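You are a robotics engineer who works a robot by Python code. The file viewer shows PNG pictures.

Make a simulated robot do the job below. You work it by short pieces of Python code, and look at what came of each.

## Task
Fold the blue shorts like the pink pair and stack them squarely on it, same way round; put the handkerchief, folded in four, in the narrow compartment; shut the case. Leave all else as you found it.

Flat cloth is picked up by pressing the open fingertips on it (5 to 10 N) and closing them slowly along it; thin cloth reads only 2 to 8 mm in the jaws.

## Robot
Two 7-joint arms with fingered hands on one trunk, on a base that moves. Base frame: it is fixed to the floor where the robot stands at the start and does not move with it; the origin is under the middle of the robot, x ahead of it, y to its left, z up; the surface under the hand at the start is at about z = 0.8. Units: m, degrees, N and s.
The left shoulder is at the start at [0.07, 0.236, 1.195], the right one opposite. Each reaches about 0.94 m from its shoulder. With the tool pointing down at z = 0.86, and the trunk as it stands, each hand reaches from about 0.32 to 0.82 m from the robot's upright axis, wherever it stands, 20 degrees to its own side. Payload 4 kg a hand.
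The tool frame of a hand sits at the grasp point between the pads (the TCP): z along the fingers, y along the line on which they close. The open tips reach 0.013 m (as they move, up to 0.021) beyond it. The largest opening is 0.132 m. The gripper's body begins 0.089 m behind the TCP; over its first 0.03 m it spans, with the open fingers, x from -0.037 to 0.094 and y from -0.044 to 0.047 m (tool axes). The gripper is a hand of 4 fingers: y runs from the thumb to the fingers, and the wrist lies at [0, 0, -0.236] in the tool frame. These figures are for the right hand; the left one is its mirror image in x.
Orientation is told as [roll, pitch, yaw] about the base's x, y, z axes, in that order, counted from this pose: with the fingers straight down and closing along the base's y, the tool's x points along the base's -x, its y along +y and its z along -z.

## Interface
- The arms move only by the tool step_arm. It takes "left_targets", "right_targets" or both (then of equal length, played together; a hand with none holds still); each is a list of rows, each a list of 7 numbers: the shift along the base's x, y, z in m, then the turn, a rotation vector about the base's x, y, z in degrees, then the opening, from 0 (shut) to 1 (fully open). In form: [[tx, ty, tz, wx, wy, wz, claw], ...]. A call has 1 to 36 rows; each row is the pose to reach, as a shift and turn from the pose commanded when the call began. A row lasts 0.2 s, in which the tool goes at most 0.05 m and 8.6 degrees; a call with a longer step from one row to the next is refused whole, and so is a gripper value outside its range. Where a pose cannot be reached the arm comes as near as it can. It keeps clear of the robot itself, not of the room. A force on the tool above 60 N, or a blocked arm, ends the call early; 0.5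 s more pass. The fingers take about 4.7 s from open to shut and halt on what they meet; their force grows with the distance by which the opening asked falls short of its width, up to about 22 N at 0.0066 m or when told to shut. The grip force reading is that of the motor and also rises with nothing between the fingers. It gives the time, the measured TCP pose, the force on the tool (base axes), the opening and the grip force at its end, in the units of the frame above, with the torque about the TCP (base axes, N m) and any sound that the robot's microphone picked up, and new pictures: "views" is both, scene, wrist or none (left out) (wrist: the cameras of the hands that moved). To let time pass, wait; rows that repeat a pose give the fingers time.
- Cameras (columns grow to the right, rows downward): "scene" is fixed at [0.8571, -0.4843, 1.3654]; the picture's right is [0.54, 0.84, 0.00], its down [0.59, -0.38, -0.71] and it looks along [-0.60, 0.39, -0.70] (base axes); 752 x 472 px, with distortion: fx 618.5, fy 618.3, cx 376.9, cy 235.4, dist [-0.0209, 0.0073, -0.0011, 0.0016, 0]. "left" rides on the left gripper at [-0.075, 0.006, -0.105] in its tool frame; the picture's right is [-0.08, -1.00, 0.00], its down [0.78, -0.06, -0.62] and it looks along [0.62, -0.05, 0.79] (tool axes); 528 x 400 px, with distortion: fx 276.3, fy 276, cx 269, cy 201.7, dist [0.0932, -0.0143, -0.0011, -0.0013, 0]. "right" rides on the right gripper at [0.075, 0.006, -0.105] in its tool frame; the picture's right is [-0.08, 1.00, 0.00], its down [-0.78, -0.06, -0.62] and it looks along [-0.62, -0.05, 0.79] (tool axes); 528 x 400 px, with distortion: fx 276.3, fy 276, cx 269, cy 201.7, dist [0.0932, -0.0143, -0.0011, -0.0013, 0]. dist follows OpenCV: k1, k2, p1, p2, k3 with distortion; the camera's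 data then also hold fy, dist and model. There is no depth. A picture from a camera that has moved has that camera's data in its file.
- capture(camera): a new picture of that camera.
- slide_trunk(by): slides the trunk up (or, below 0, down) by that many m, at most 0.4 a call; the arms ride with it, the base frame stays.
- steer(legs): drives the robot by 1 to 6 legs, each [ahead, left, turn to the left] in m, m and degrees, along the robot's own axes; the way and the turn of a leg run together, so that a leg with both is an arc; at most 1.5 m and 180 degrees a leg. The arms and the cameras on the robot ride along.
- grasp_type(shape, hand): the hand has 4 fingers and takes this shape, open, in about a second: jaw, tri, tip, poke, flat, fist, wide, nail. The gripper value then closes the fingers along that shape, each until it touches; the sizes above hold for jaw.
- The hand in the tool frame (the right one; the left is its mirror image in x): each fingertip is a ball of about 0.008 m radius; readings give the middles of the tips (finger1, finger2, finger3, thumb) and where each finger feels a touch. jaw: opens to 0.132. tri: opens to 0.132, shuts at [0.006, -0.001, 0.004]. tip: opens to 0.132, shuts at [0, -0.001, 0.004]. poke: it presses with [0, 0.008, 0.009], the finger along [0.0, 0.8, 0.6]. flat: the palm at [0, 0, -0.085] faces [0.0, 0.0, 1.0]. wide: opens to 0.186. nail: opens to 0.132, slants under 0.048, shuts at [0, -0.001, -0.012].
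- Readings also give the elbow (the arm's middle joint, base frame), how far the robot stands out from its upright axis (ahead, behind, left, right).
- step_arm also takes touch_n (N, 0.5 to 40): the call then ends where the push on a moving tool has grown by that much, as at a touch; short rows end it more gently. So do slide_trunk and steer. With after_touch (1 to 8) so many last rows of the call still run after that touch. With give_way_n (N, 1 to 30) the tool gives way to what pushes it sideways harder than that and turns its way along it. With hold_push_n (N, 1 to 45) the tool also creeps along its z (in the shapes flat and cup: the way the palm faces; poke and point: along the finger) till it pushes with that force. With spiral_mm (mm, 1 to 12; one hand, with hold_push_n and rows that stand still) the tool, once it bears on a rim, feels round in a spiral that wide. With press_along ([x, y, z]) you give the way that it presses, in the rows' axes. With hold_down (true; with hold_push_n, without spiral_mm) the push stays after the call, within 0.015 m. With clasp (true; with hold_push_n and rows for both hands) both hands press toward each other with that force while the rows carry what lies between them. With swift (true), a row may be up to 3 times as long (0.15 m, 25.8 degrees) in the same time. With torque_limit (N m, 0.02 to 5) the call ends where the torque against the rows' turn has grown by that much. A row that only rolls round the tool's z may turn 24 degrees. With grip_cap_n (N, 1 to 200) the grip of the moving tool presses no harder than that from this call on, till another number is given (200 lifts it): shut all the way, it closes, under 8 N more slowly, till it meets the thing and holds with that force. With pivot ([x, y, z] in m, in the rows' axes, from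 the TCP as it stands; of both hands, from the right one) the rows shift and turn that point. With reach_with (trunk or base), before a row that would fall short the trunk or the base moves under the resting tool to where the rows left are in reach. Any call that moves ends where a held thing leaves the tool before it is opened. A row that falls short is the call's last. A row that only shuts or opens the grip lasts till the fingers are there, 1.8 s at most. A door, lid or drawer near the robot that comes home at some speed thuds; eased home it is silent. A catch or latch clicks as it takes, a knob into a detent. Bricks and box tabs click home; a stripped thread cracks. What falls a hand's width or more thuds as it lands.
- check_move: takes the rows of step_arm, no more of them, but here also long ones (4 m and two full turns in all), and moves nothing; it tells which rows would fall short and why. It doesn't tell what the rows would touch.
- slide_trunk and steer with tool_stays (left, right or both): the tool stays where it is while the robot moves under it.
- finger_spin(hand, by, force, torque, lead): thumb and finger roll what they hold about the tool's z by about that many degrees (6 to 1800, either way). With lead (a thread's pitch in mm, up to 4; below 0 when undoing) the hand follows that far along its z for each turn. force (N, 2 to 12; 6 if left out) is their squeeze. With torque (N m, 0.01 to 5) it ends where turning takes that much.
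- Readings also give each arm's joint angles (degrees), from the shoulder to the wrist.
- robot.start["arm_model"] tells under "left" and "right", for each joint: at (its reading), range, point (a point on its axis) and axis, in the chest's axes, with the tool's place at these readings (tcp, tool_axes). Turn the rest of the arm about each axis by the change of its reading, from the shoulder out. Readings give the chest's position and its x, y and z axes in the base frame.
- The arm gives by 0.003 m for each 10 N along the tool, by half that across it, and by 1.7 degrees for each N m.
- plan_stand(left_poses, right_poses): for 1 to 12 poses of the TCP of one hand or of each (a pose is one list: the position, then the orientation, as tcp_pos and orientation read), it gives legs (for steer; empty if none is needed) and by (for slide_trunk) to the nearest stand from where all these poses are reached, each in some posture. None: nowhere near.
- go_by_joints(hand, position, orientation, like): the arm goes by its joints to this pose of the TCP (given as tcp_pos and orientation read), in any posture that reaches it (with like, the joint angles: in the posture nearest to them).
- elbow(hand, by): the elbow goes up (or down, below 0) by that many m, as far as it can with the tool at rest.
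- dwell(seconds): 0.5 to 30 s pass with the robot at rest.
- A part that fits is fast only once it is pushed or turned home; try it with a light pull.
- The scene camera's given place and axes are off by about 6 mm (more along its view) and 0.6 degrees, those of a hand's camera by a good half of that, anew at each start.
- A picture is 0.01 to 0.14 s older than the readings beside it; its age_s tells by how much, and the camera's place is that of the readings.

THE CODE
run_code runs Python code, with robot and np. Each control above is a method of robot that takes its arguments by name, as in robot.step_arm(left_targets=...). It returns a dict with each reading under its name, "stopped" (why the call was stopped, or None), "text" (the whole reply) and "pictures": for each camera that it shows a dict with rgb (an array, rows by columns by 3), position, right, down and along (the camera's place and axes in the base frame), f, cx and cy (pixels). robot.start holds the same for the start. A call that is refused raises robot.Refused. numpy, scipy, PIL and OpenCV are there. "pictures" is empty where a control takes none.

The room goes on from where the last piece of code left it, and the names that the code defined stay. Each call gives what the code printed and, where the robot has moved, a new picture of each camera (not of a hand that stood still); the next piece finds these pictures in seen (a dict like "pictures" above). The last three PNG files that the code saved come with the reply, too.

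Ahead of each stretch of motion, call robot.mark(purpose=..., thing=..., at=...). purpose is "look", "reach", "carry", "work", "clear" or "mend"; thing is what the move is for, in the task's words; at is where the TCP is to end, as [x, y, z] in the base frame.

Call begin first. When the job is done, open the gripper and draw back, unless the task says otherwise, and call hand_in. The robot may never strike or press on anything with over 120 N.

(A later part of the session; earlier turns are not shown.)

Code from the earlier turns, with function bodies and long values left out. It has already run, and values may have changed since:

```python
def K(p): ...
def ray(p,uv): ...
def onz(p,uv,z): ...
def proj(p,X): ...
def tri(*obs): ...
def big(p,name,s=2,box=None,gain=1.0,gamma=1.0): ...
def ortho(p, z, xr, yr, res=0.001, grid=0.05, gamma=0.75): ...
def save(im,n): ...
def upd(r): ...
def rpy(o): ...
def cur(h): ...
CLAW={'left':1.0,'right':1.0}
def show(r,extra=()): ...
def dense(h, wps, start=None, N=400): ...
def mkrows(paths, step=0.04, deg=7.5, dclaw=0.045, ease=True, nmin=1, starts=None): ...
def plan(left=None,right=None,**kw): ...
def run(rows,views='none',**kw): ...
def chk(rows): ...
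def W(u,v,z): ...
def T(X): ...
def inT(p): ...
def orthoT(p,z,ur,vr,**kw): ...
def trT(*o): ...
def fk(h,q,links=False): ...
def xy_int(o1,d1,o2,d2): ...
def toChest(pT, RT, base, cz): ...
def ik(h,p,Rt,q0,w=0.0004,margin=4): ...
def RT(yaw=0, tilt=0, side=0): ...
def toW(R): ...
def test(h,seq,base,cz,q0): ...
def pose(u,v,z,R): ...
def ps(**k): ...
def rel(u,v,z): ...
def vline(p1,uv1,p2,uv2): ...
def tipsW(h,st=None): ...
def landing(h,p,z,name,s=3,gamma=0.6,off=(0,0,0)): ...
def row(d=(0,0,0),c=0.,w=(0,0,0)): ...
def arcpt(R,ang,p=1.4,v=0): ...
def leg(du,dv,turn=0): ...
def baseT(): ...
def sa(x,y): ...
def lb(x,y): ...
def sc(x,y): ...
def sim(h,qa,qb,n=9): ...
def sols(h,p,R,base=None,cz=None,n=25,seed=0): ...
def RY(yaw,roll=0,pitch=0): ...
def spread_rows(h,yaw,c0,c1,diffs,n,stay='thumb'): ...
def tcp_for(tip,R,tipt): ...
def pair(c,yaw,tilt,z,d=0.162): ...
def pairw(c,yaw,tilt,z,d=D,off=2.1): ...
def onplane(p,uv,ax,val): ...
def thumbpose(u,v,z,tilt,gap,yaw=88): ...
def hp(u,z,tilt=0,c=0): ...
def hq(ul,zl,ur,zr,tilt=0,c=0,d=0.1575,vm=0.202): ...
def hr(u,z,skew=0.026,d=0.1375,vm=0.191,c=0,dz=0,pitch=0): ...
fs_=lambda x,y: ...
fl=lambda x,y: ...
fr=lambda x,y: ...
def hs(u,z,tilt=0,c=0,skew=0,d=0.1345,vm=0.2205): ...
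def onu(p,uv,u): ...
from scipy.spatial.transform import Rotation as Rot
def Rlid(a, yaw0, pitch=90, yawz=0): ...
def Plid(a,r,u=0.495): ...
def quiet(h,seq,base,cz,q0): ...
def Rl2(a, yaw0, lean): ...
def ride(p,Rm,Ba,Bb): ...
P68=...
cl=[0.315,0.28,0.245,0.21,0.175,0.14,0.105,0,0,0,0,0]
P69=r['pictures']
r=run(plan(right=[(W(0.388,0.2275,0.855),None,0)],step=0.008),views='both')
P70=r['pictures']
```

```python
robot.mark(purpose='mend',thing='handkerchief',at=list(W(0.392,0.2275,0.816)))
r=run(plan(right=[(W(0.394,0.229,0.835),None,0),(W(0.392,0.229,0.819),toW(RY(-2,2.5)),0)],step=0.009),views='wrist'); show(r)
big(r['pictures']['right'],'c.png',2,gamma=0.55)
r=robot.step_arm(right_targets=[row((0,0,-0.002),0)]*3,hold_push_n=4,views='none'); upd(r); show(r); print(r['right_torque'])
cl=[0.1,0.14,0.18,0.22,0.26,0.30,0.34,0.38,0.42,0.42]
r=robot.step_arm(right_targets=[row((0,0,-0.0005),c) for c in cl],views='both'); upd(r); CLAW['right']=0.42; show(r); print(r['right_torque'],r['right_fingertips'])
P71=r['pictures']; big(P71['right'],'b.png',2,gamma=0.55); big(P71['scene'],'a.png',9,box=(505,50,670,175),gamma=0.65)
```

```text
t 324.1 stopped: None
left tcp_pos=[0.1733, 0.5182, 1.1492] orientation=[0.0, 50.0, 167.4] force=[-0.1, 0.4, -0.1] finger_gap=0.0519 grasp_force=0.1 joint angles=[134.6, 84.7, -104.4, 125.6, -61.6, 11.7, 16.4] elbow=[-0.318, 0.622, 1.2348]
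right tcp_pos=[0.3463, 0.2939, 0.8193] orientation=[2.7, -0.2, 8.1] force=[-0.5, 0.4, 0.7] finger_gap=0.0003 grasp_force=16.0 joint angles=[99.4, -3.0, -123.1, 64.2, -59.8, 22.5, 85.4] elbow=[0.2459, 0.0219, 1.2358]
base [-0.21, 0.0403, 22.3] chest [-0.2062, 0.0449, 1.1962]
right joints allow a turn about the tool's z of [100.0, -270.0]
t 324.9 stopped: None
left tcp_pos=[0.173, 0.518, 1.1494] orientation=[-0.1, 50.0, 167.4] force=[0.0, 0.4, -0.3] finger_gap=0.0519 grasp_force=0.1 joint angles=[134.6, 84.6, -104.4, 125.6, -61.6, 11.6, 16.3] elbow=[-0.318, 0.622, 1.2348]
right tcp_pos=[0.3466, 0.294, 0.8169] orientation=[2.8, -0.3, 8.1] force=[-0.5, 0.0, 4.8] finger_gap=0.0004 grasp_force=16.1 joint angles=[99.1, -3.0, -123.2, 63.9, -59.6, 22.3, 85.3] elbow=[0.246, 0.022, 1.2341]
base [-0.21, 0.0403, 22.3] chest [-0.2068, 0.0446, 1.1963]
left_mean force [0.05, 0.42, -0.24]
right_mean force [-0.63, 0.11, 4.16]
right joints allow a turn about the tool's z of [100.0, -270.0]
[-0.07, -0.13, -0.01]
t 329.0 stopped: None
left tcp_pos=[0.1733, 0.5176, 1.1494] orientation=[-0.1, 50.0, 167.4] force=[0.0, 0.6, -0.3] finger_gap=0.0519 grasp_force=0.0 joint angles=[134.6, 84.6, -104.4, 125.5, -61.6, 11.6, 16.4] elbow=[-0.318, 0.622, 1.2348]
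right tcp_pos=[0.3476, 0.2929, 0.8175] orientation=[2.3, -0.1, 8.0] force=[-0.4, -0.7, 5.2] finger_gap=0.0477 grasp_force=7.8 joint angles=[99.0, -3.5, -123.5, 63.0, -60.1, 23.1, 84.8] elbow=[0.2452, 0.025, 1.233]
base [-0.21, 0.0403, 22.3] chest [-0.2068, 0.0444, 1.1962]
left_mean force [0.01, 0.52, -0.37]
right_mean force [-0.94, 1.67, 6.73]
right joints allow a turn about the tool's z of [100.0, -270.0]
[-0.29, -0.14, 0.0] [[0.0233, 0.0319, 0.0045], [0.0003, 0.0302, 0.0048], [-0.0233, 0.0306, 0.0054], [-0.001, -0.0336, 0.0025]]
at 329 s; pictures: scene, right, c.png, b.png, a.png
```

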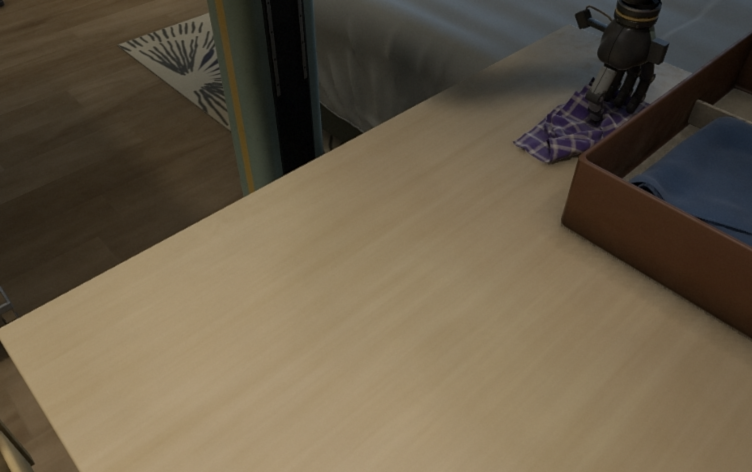

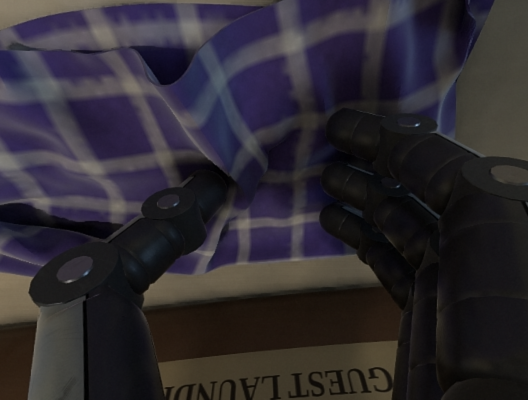

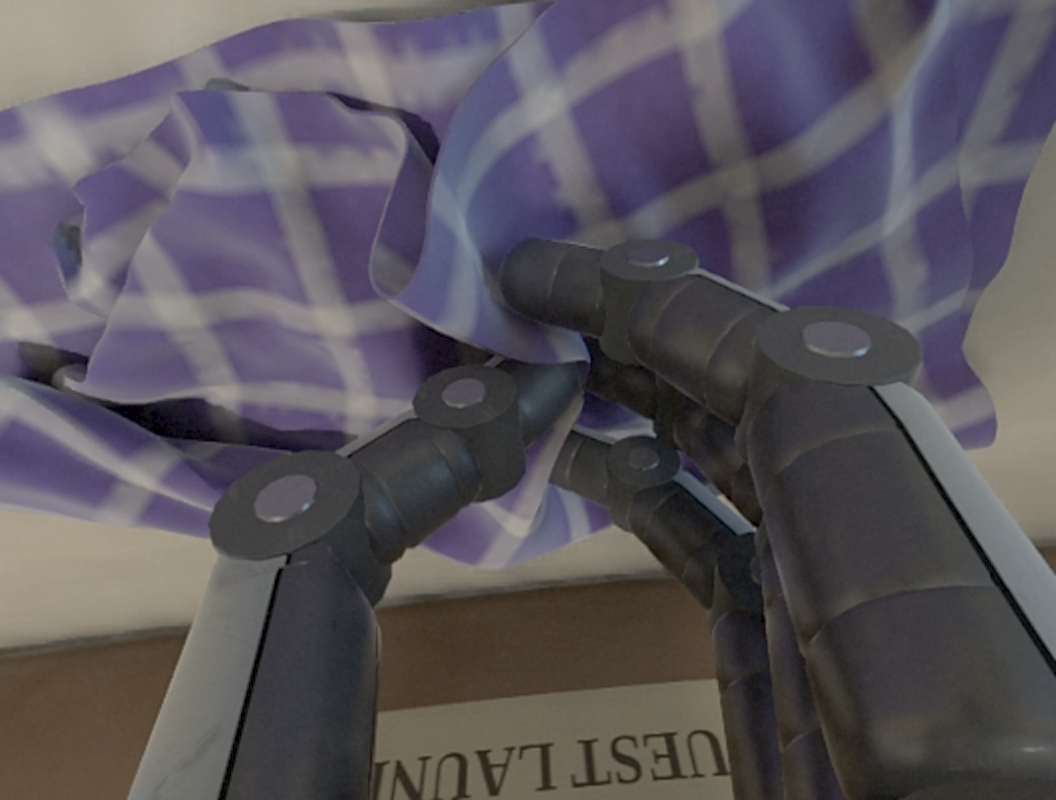

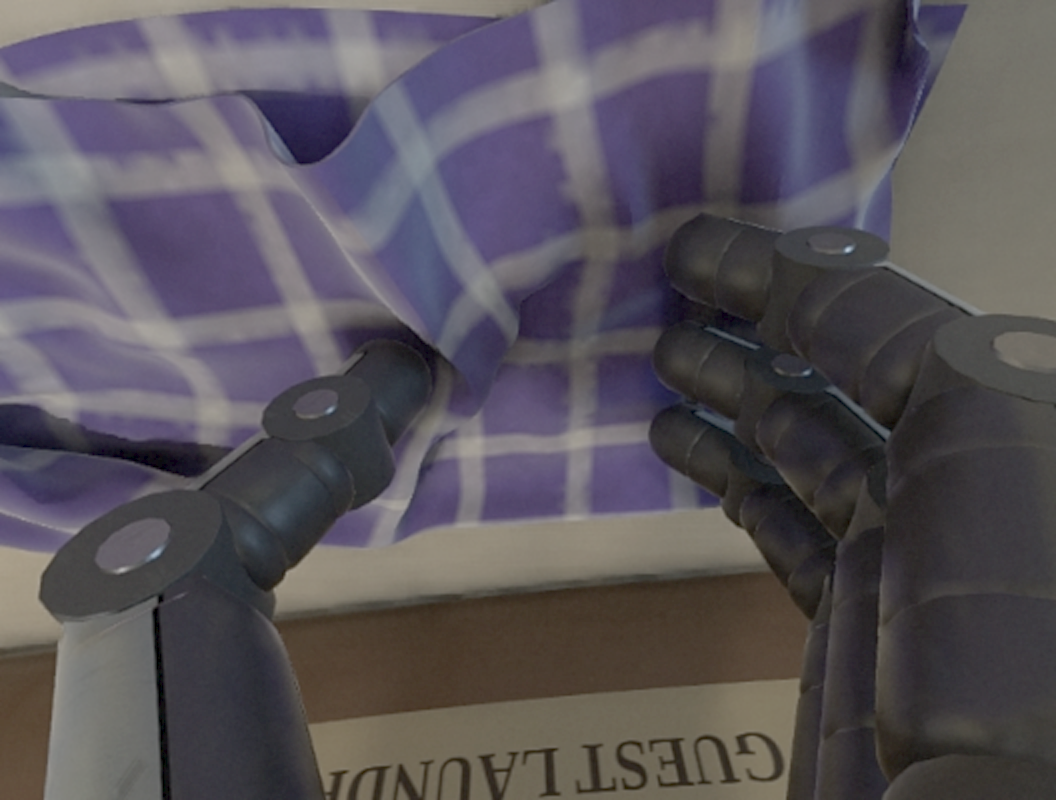

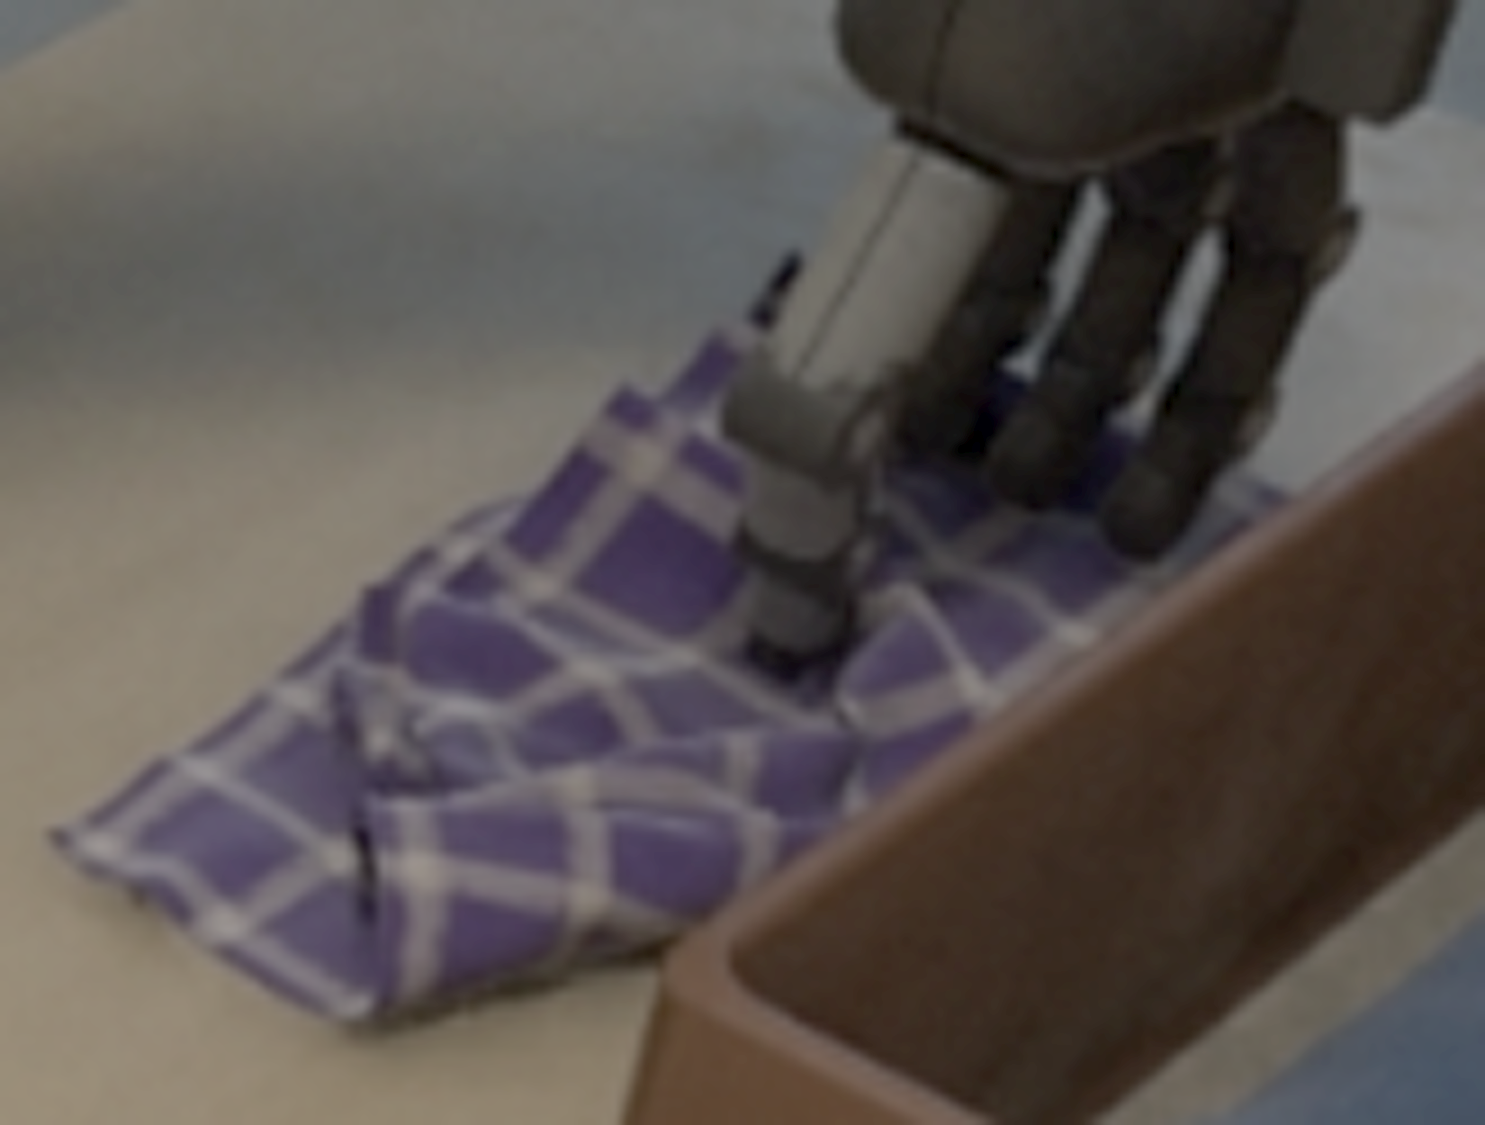

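```python
robot.mark(purpose='mend',thing='handkerchief',at=list(W(0.392,0.215,0.817)))
wr=lambda d: tuple(Rot.from_euler('z',10,degrees=True).apply([d,0,0]))
print(row((0,0,0),0.4,(1,0,0)))
ST_before=T(cur('right')[0]); print(ST_before)
```

```text
[0.0, 0.0, 0.0, 0.984807753012208, 0.17364817766693033, 0.0, 0.4]
[0.39318073 0.22809008 0.8175    ]
at 329 s; pictures: none, as the robot has not moved
```

```python
r=robot.step_arm(right_targets=[row((0,0,0),0.40,(-1.7,0,0))]*4,hold_push_n=8,views='none'); upd(r); print(r['right_force'],r['right_torque'],r['right_fingertips'],r['right_orientation'])
cl=[0.44,0.48,0.52,0.56,0.60,0.60]
r=robot.step_arm(right_targets=[row((0,-(c-0.40)*0.066,0),c) for c in cl],hold_push_n=8,views='both'); upd(r); CLAW['right']=0.60; show(r); print(r['right_torque'],r['right_fingertips'])
P72=r['pictures']; big(P72['right'],'b.png',2,gamma=0.55); big(P72['scene'],'a.png',9,box=(495,50,670,175),gamma=0.65)
```

```text
[-1.6, 1.5, 6.3] [-0.29, -0.17, -0.03] [[0.0236, 0.0342, 0.0055], [-0.0002, 0.0339, 0.005], [-0.0231, 0.0353, 0.0047], [0.0001, -0.0366, 0.0032]] [0.8, 0.1, 8.4]
t 332.3 stopped: None
left tcp_pos=[0.173, 0.5183, 1.1493] orientation=[0.0, 50.0, 167.4] force=[0.3, 0.2, -0.1] finger_gap=0.0519 grasp_force=0.2 joint angles=[134.6, 84.6, -104.4, 125.5, -61.6, 11.6, 16.3] elbow=[-0.318, 0.622, 1.2348]
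right tcp_pos=[0.3488, 0.2813, 0.8162] orientation=[0.8, 0.0, 8.4] force=[-0.4, 1.0, 7.2] finger_gap=0.0822 grasp_force=4.0 joint angles=[99.2, -2.9, -123.9, 63.9, -61.1, 22.9, 84.1] elbow=[0.2472, 0.0209, 1.2349]
base [-0.21, 0.0403, 22.3] chest [-0.207, 0.0449, 1.1963]
right joints allow a turn about the tool's z of [100.0, -270.0]
[-0.22, -0.16, 0.03] [[0.0231, 0.048, 0.0052], [0.0001, 0.0487, 0.0048], [-0.0225, 0.0519, 0.005], [-0.0002, -0.0531, 0.0028]]
at 332 s; pictures: scene, right, b.png, a.png
```

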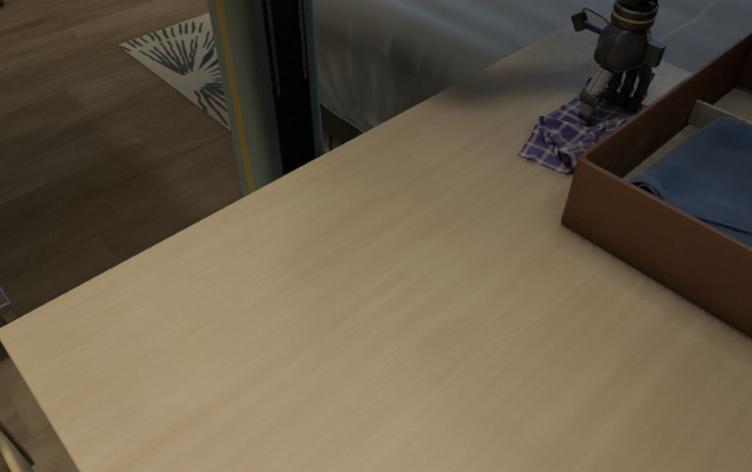

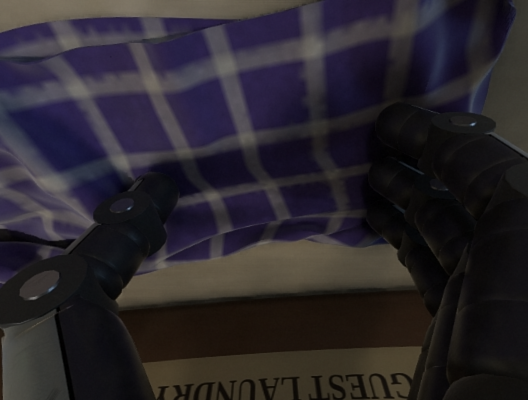

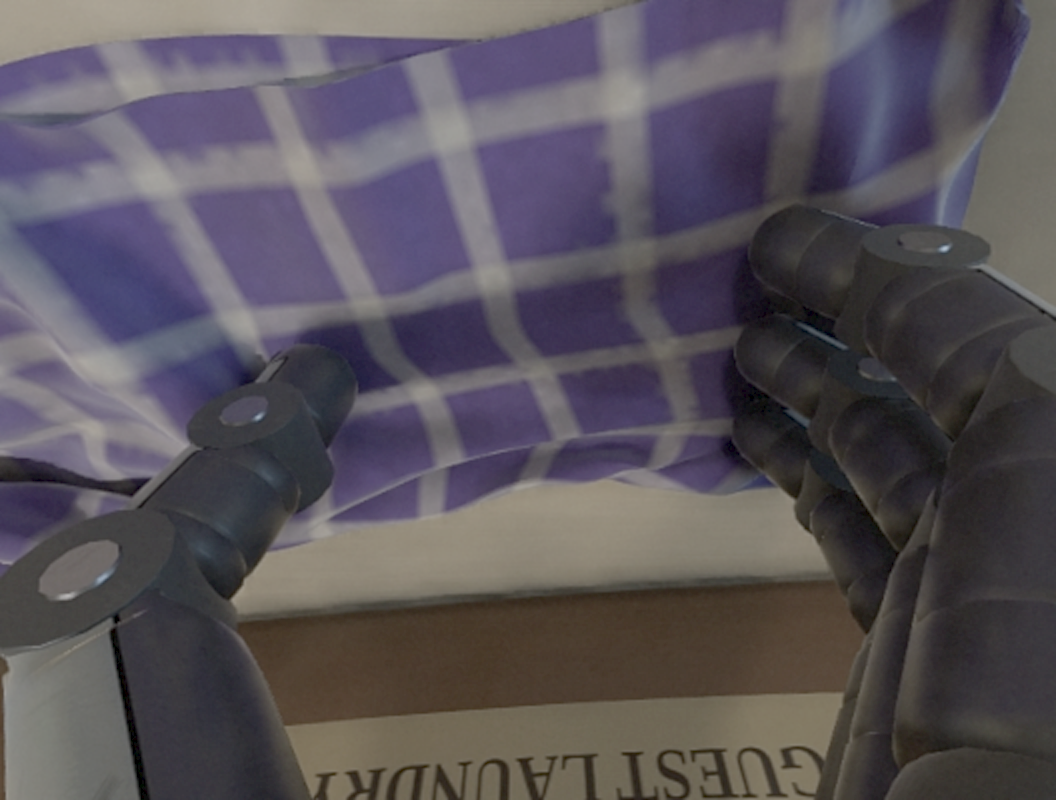

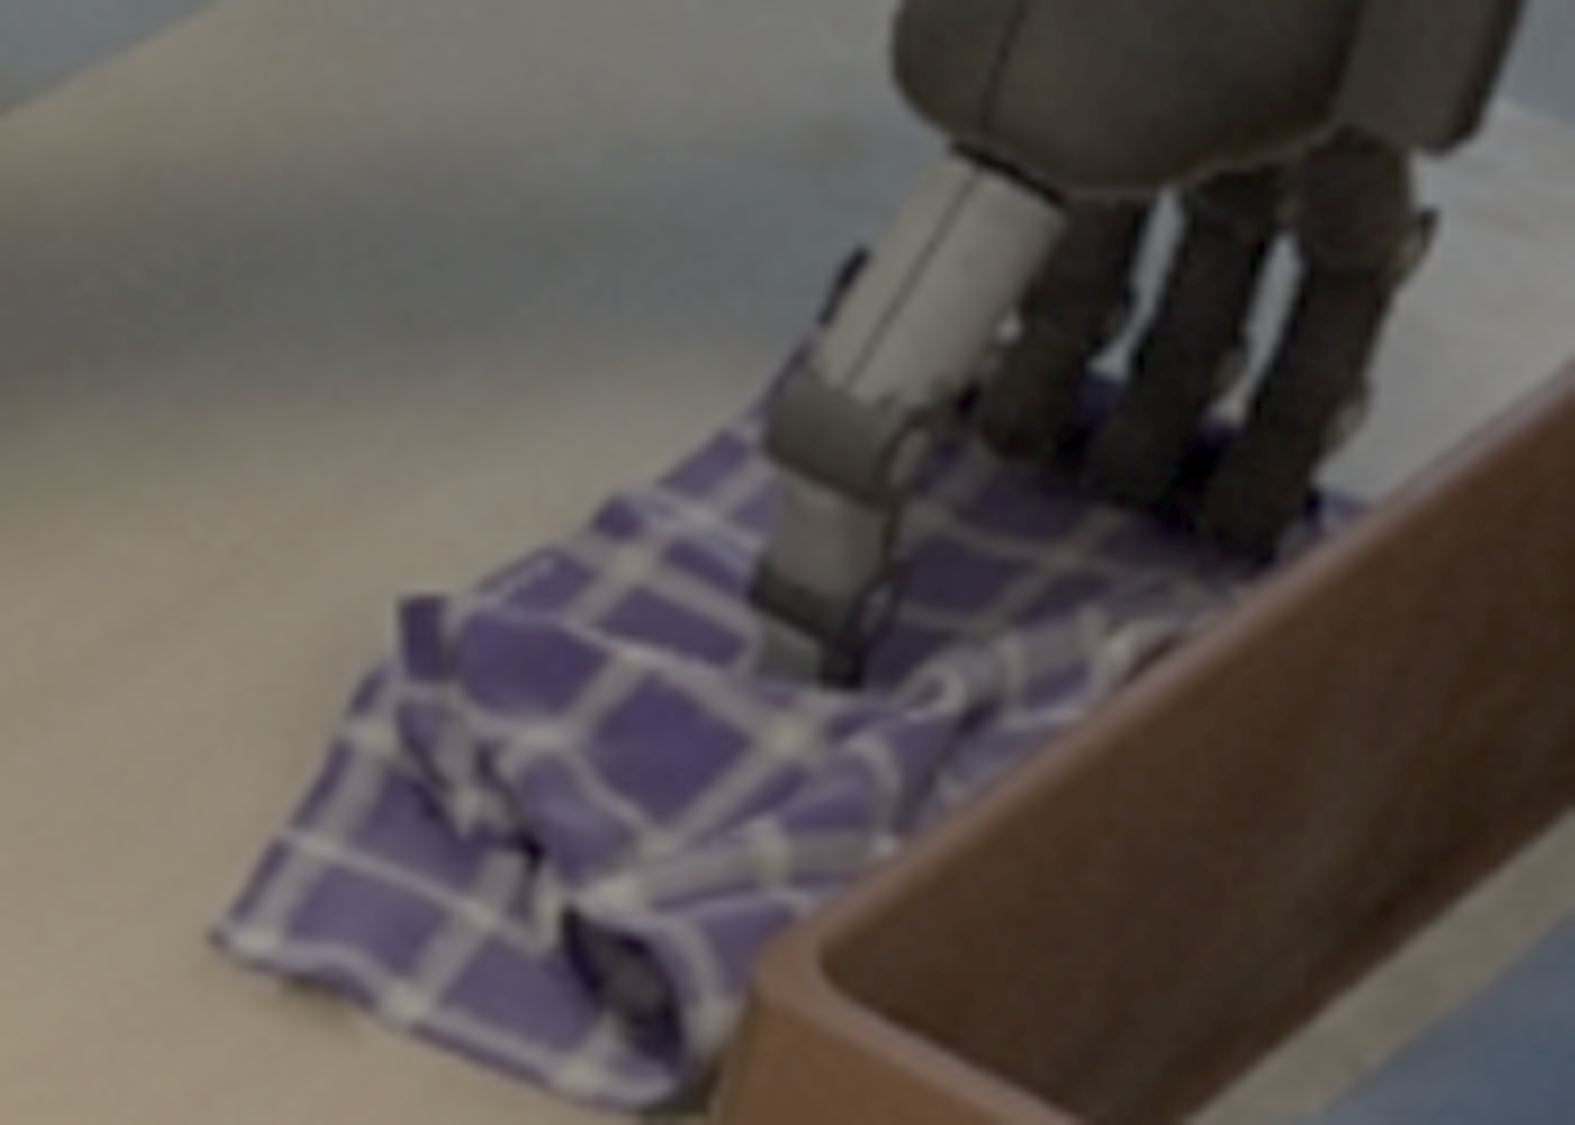

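```python
robot.mark(purpose='clear',thing='handkerchief',at=list(W(0.385,0.195,0.89)))
p=T(cur('right')[0])
r=run(plan(right=[(W(p[0],p[1],0.84),None,0.60),(W(0.385,0.195,0.89),toW(RY(-2,0)),0.52)],step=0.02),views='both'); show(r)
P73=r['pictures']; big(P73['right'],'b.png',2,gamma=0.55); big(P73['scene'],'a.png',9,box=(495,60,670,185),gamma=0.65)
save(orthoT(P73['right'],0.810,(0.27,0.49),(0.03,0.38),res=0.0003,gamma=0.5),'c.png')
```

```text
t 334.0 stopped: None
left tcp_pos=[0.1734, 0.5183, 1.1492] orientation=[0.0, 50.0, 167.4] force=[0.3, 0.4, -0.5] finger_gap=0.0519 grasp_force=0.0 joint angles=[134.6, 84.6, -104.4, 125.6, -61.6, 11.7, 16.3] elbow=[-0.318, 0.622, 1.2348]
right tcp_pos=[0.3452, 0.2582, 0.8868] orientation=[0.3, 0.1, 7.9] force=[-0.6, 0.4, 0.4] finger_gap=0.0673 grasp_force=0.0 joint angles=[106.8, 2.8, -119.1, 73.2, -66.9, 24.0, 85.6] elbow=[0.254, -0.0109, 1.2819]
base [-0.21, 0.0404, 22.3] chest [-0.2063, 0.045, 1.196]
right joints allow a turn about the tool's z of [90.0, -280.0]
at 334 s; pictures: scene, right, b.png, a.png, c.png
```

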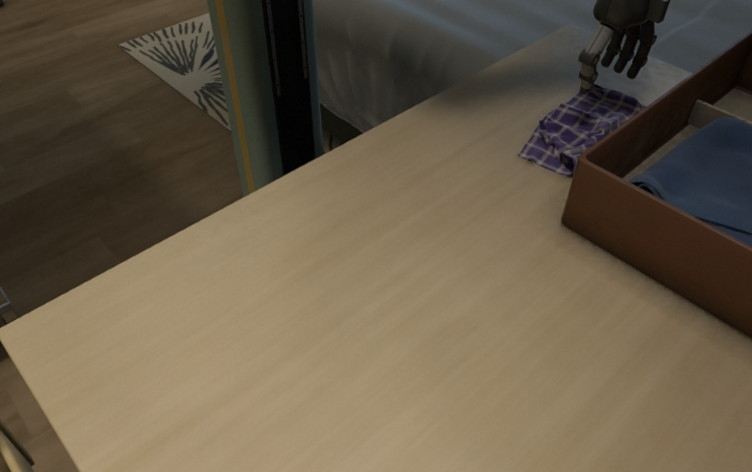

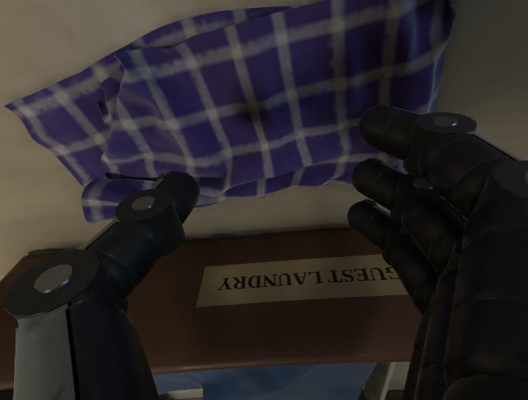

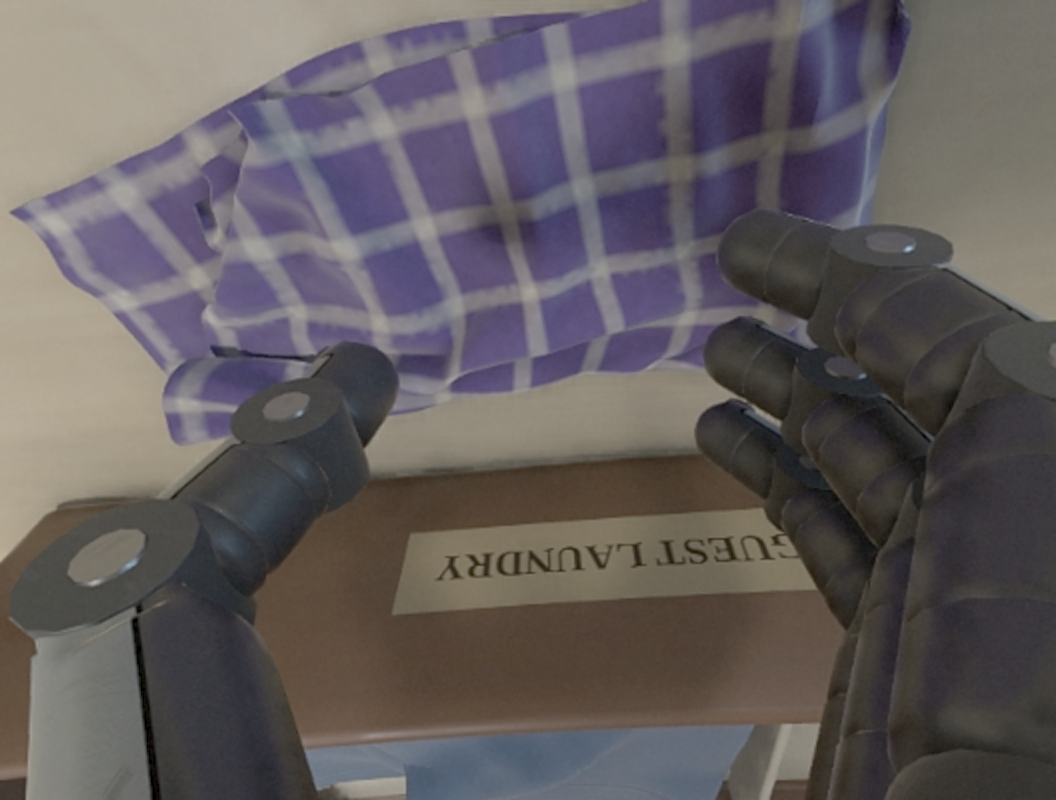

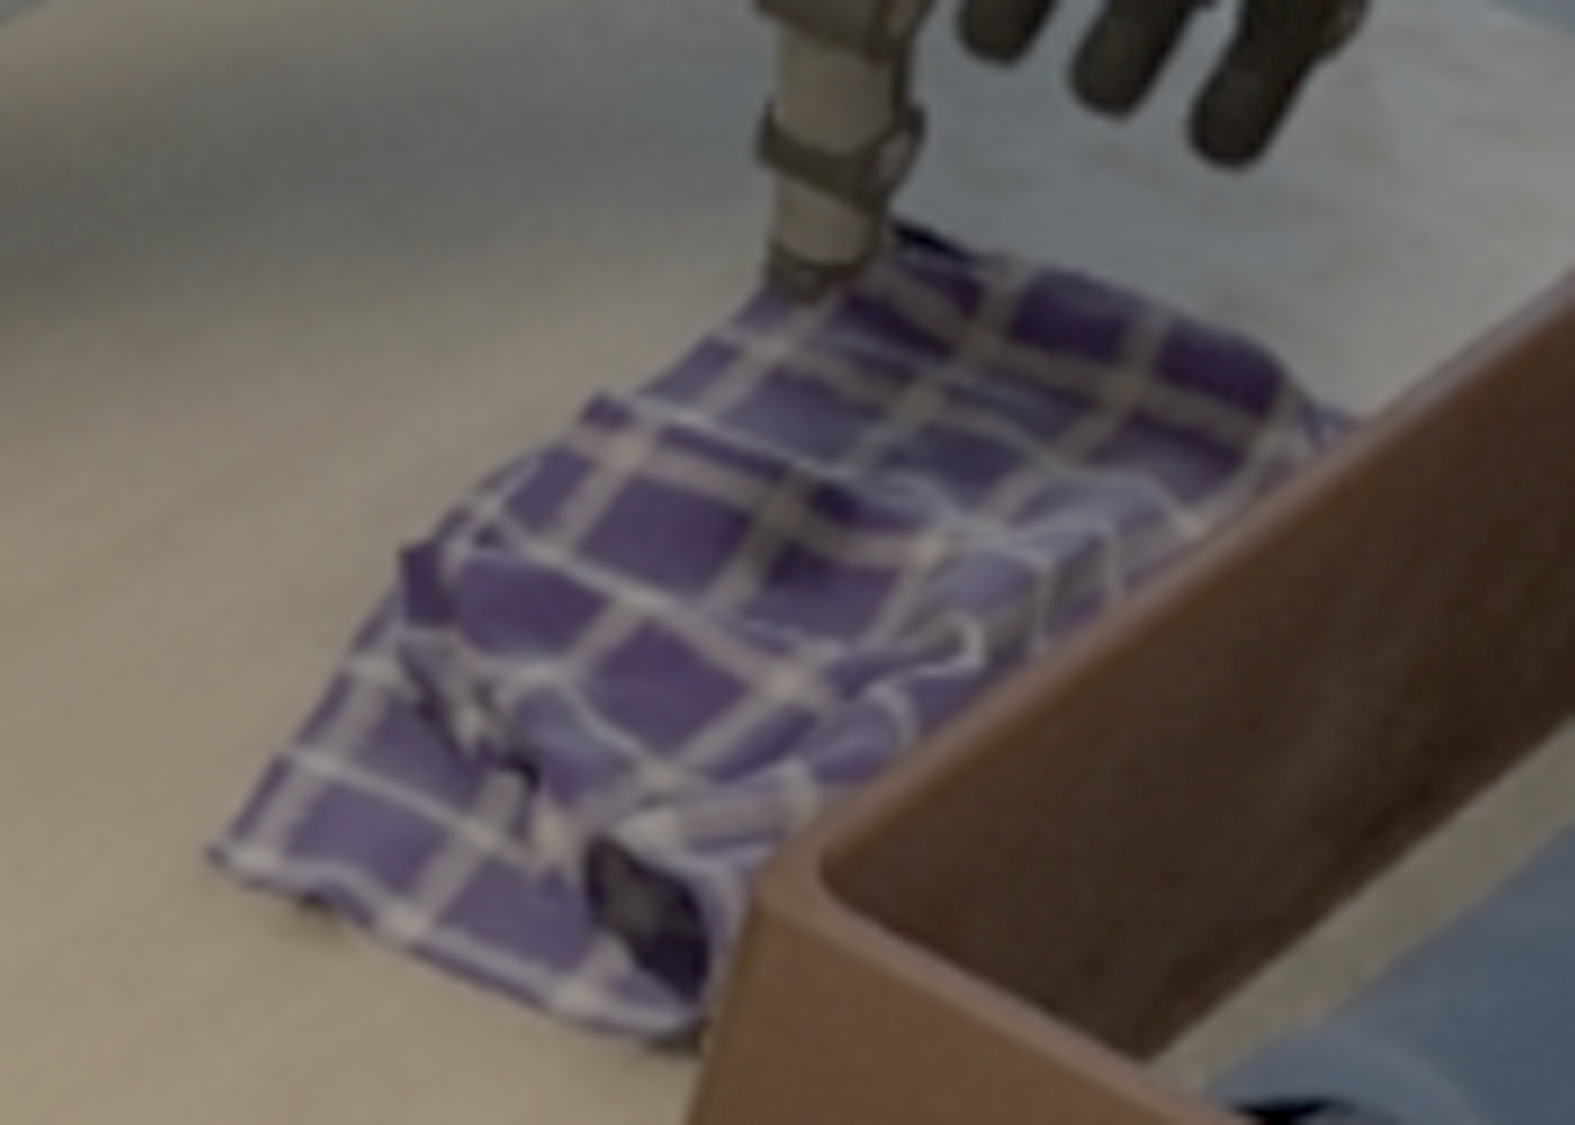

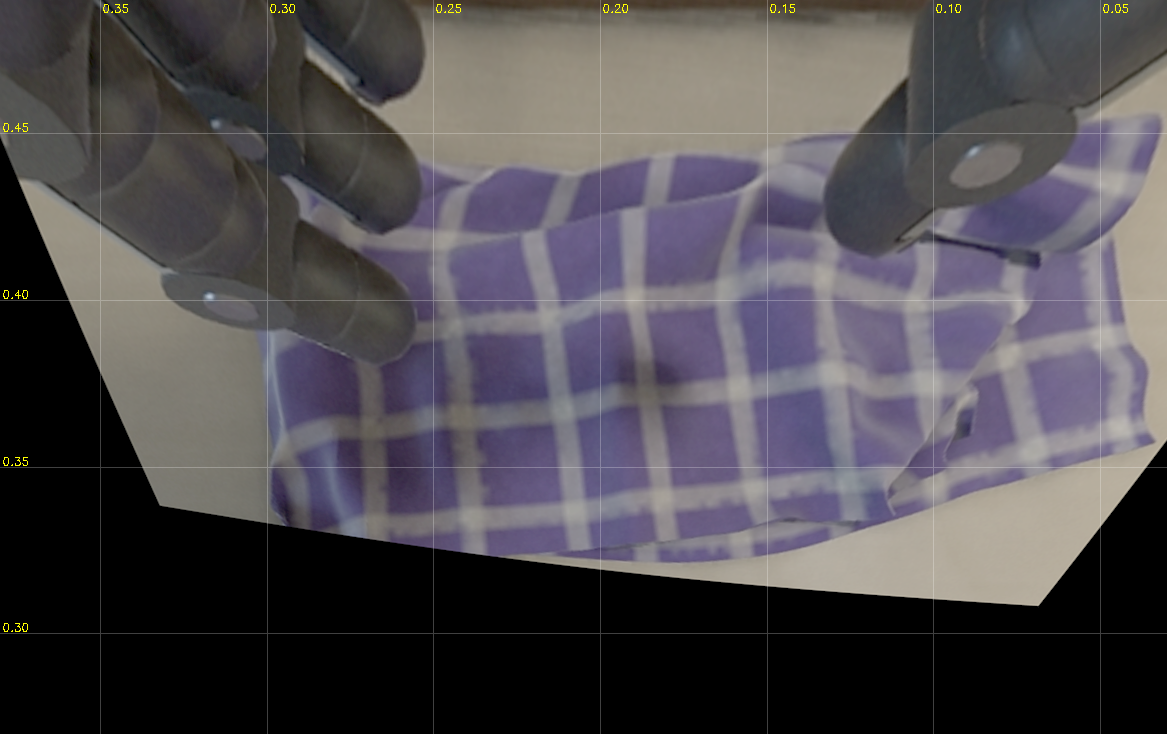

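```python
s=lambda x,y:(495+x/9,60+y/9)
for nm,a,b in (('apex',s(425,548),(235/2,113/2)),('lobe',s(470,720),(212/2,240/2)),('kink',s(545,835),(207/2,318/2)),('botcorner',s(212,852),(12/2,212/2)),('s3x2',s(635,600),(335/2,243/2)),('s2x2',s(525,680),(262/2,250/2)),('s5 edge',s(605,400),(505/2,42/2))):
    print(nm,trT((P73['scene'],a),(P73['right'],b)))
big(P73['right'],'a.png',7,box=(0,30,180,200),gamma=0.5)
```

```text
apex (array([0.3352, 0.1171, 0.8176]), [np.float64(0.2), np.float64(0.6)])
lobe (array([0.3687, 0.0891, 0.8121]), [np.float64(1.4), np.float64(4.0)])
kink (array([0.396 , 0.073 , 0.8113]), [np.float64(1.6), np.float64(3.7)])
botcorner (array([0.3578, 0.032 , 0.8077]), [np.float64(0.4), np.float64(1.4)])
s3x2 (array([0.3711, 0.1305, 0.8186]), [np.float64(1.3), np.float64(3.3)])
s2x2 (array([0.371 , 0.1037, 0.8143]), [np.float64(2.6), np.float64(7.0)])
s5 edge (array([0.325 , 0.1915, 0.8104]), [np.float64(1.8), np.float64(6.1)])
at 334 s; pictures: a.png
```

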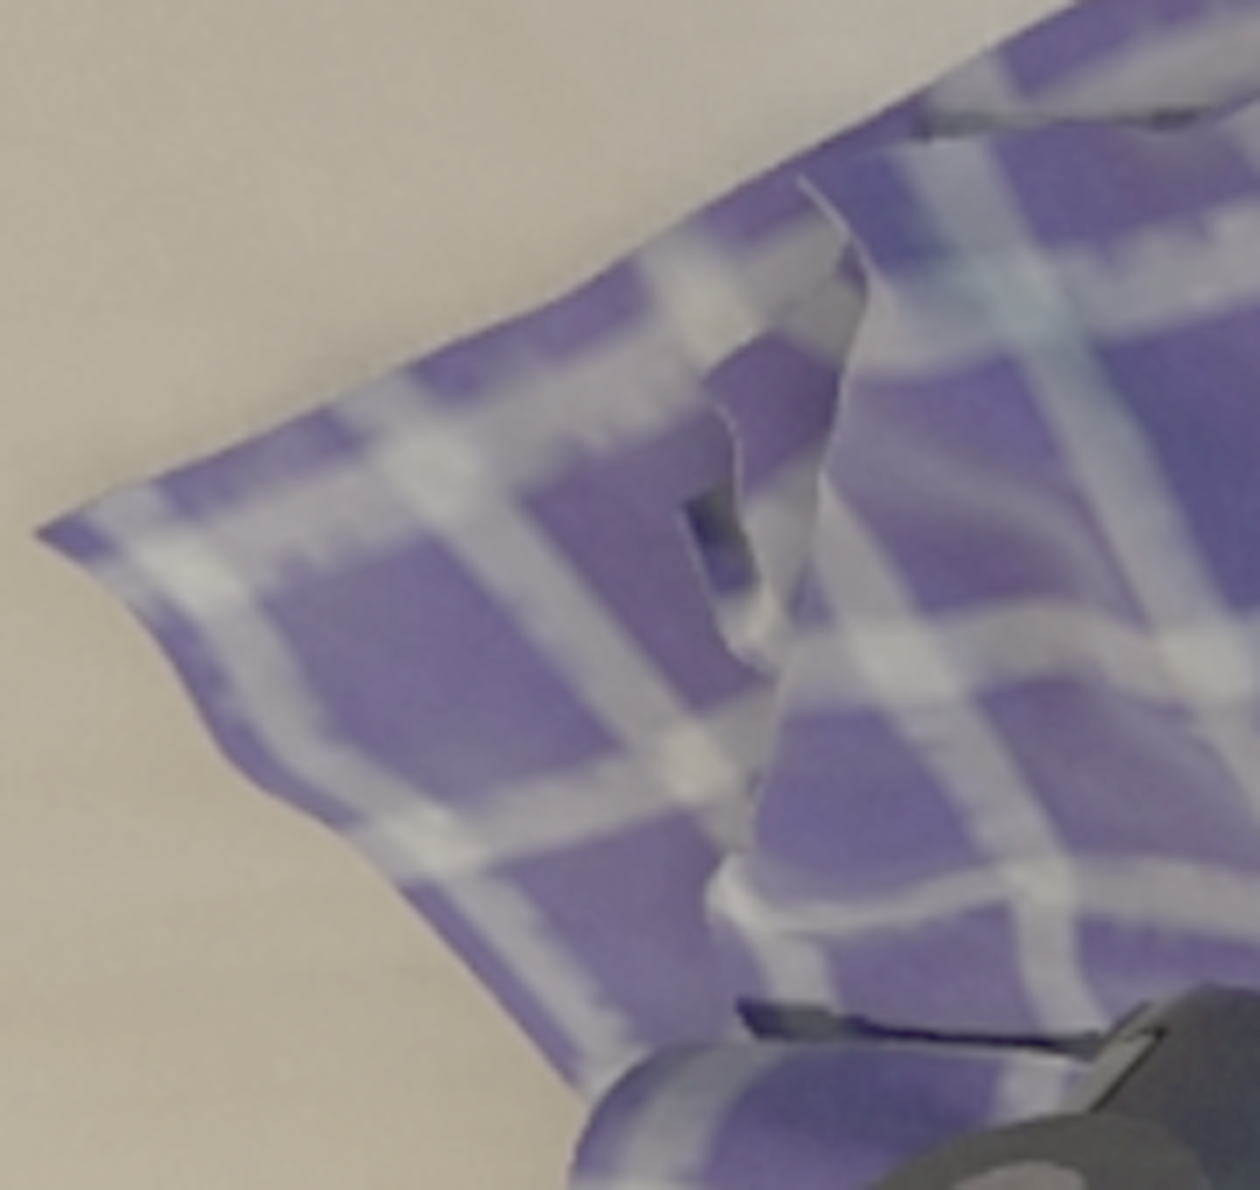

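```python
robot.mark(purpose='mend',thing='handkerchief',at=list(W(0.362,0.075,0.8195)))
Rm=toW(RY(-2,-1))
rows=plan(right=[(W(0.372,0.135,0.87),Rm,0.42),(W(0.362,0.093,0.842),Rm,0.37),(W(0.362,0.092,0.8195),Rm,0.37)],step=0.02)
r=run(rows,views='wrist'); show(r); landing('right',r['pictures']['right'],0.806,'c.png',s=2)
cl=[0.335,0.30,0.265,0.23,0.195,0.16,0.125,0.11]
r=robot.step_arm(right_targets=[row((0,-(0.37-c)*0.066,0),c) for c in cl],views='both'); upd(r); CLAW['right']=0.11; show(r)
P74=r['pictures']; big(P74['right'],'b.png',2,gamma=0.55); big(P74['scene'],'a.png',9,box=(495,60,670,185),gamma=0.65)
```

```text
t 335.9 stopped: None
left tcp_pos=[0.1734, 0.5186, 1.1489] orientation=[0.0, 50.0, 167.5] force=[0.3, 0.0, -0.2] finger_gap=0.0519 grasp_force=0.1 joint angles=[134.6, 84.7, -104.4, 125.5, -61.6, 11.7, 16.2] elbow=[-0.319, 0.6219, 1.2341]
right tcp_pos=[0.3409, 0.1533, 0.8186] orientation=[-1.4, 0.0, 7.9] force=[-0.7, 0.5, 0.5] finger_gap=0.0491 grasp_force=0.0 joint angles=[104.1, 16.8, -123.8, 90.9, -61.4, 12.8, 87.7] elbow=[0.2831, -0.0922, 1.262]
base [-0.21, 0.0404, 22.3] chest [-0.206, 0.0448, 1.196]
Traceback (most recent call last):
  File "code158", line 4, in <module>
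    r=run(rows,views='wrist'); show(r); landing('right',r['pictures']['right'],0.806,'c.png',s=2)
                               ~~~~^^^
  File "code4", line 20, in show
    if k not in s and k not in('pictures','text'): print(k,r[k])
       ^^^^^^^^^^
TypeError: argument of type 'function' is not iterable
at 336 s; pictures: scene, right
```

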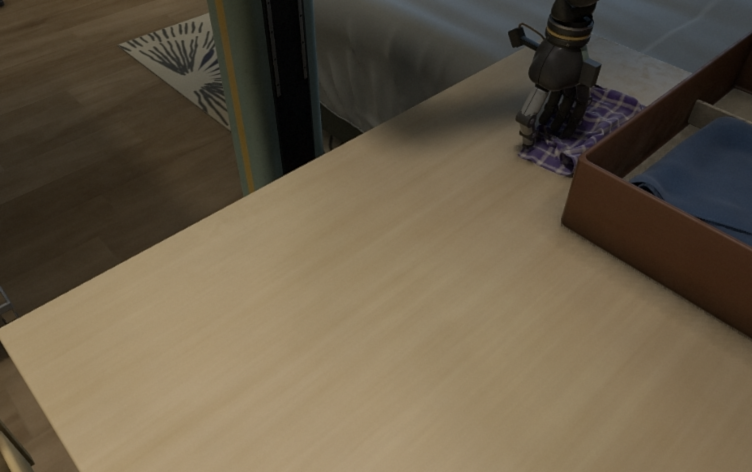

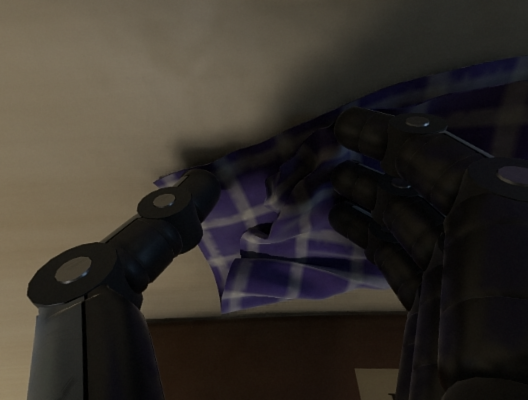

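```python
s=robot.start
big(seen['right'],'c.png',2,gamma=0.5)
cl=[0.335,0.30,0.265,0.23,0.195,0.16,0.125,0.11]
r=robot.step_arm(right_targets=[row((0,-(0.37-c)*0.066,0),c) for c in cl],views='both'); upd(r); CLAW['right']=0.11; show(r)
P74=r['pictures']; big(P74['right'],'b.png',2,gamma=0.5); big(P74['scene'],'a.png',9,box=(495,60,670,185),gamma=0.65)
```

```text
t 338.0 stopped: None
left tcp_pos=[0.1733, 0.5182, 1.1491] orientation=[0.0, 50.0, 167.4] force=[0.4, 0.4, -0.1] finger_gap=0.0519 grasp_force=0.0 joint angles=[134.6, 84.7, -104.4, 125.5, -61.6, 11.7, 16.2] elbow=[-0.3192, 0.622, 1.2349]
right tcp_pos=[0.3433, 0.137, 0.819] orientation=[-1.3, -0.1, 7.9] force=[-0.7, 0.5, 0.5] finger_gap=0.0174 grasp_force=0.5 joint angles=[104.5, 19.3, -124.2, 92.9, -61.3, 11.9, 87.0] elbow=[0.2849, -0.1068, 1.2641]
base [-0.21, 0.0403, 22.3] chest [-0.2063, 0.0442, 1.196]
right joints allow a turn about the tool's z of [90.0, -270.0]
at 338 s; pictures: scene, right, c.png, b.png, a.png
```

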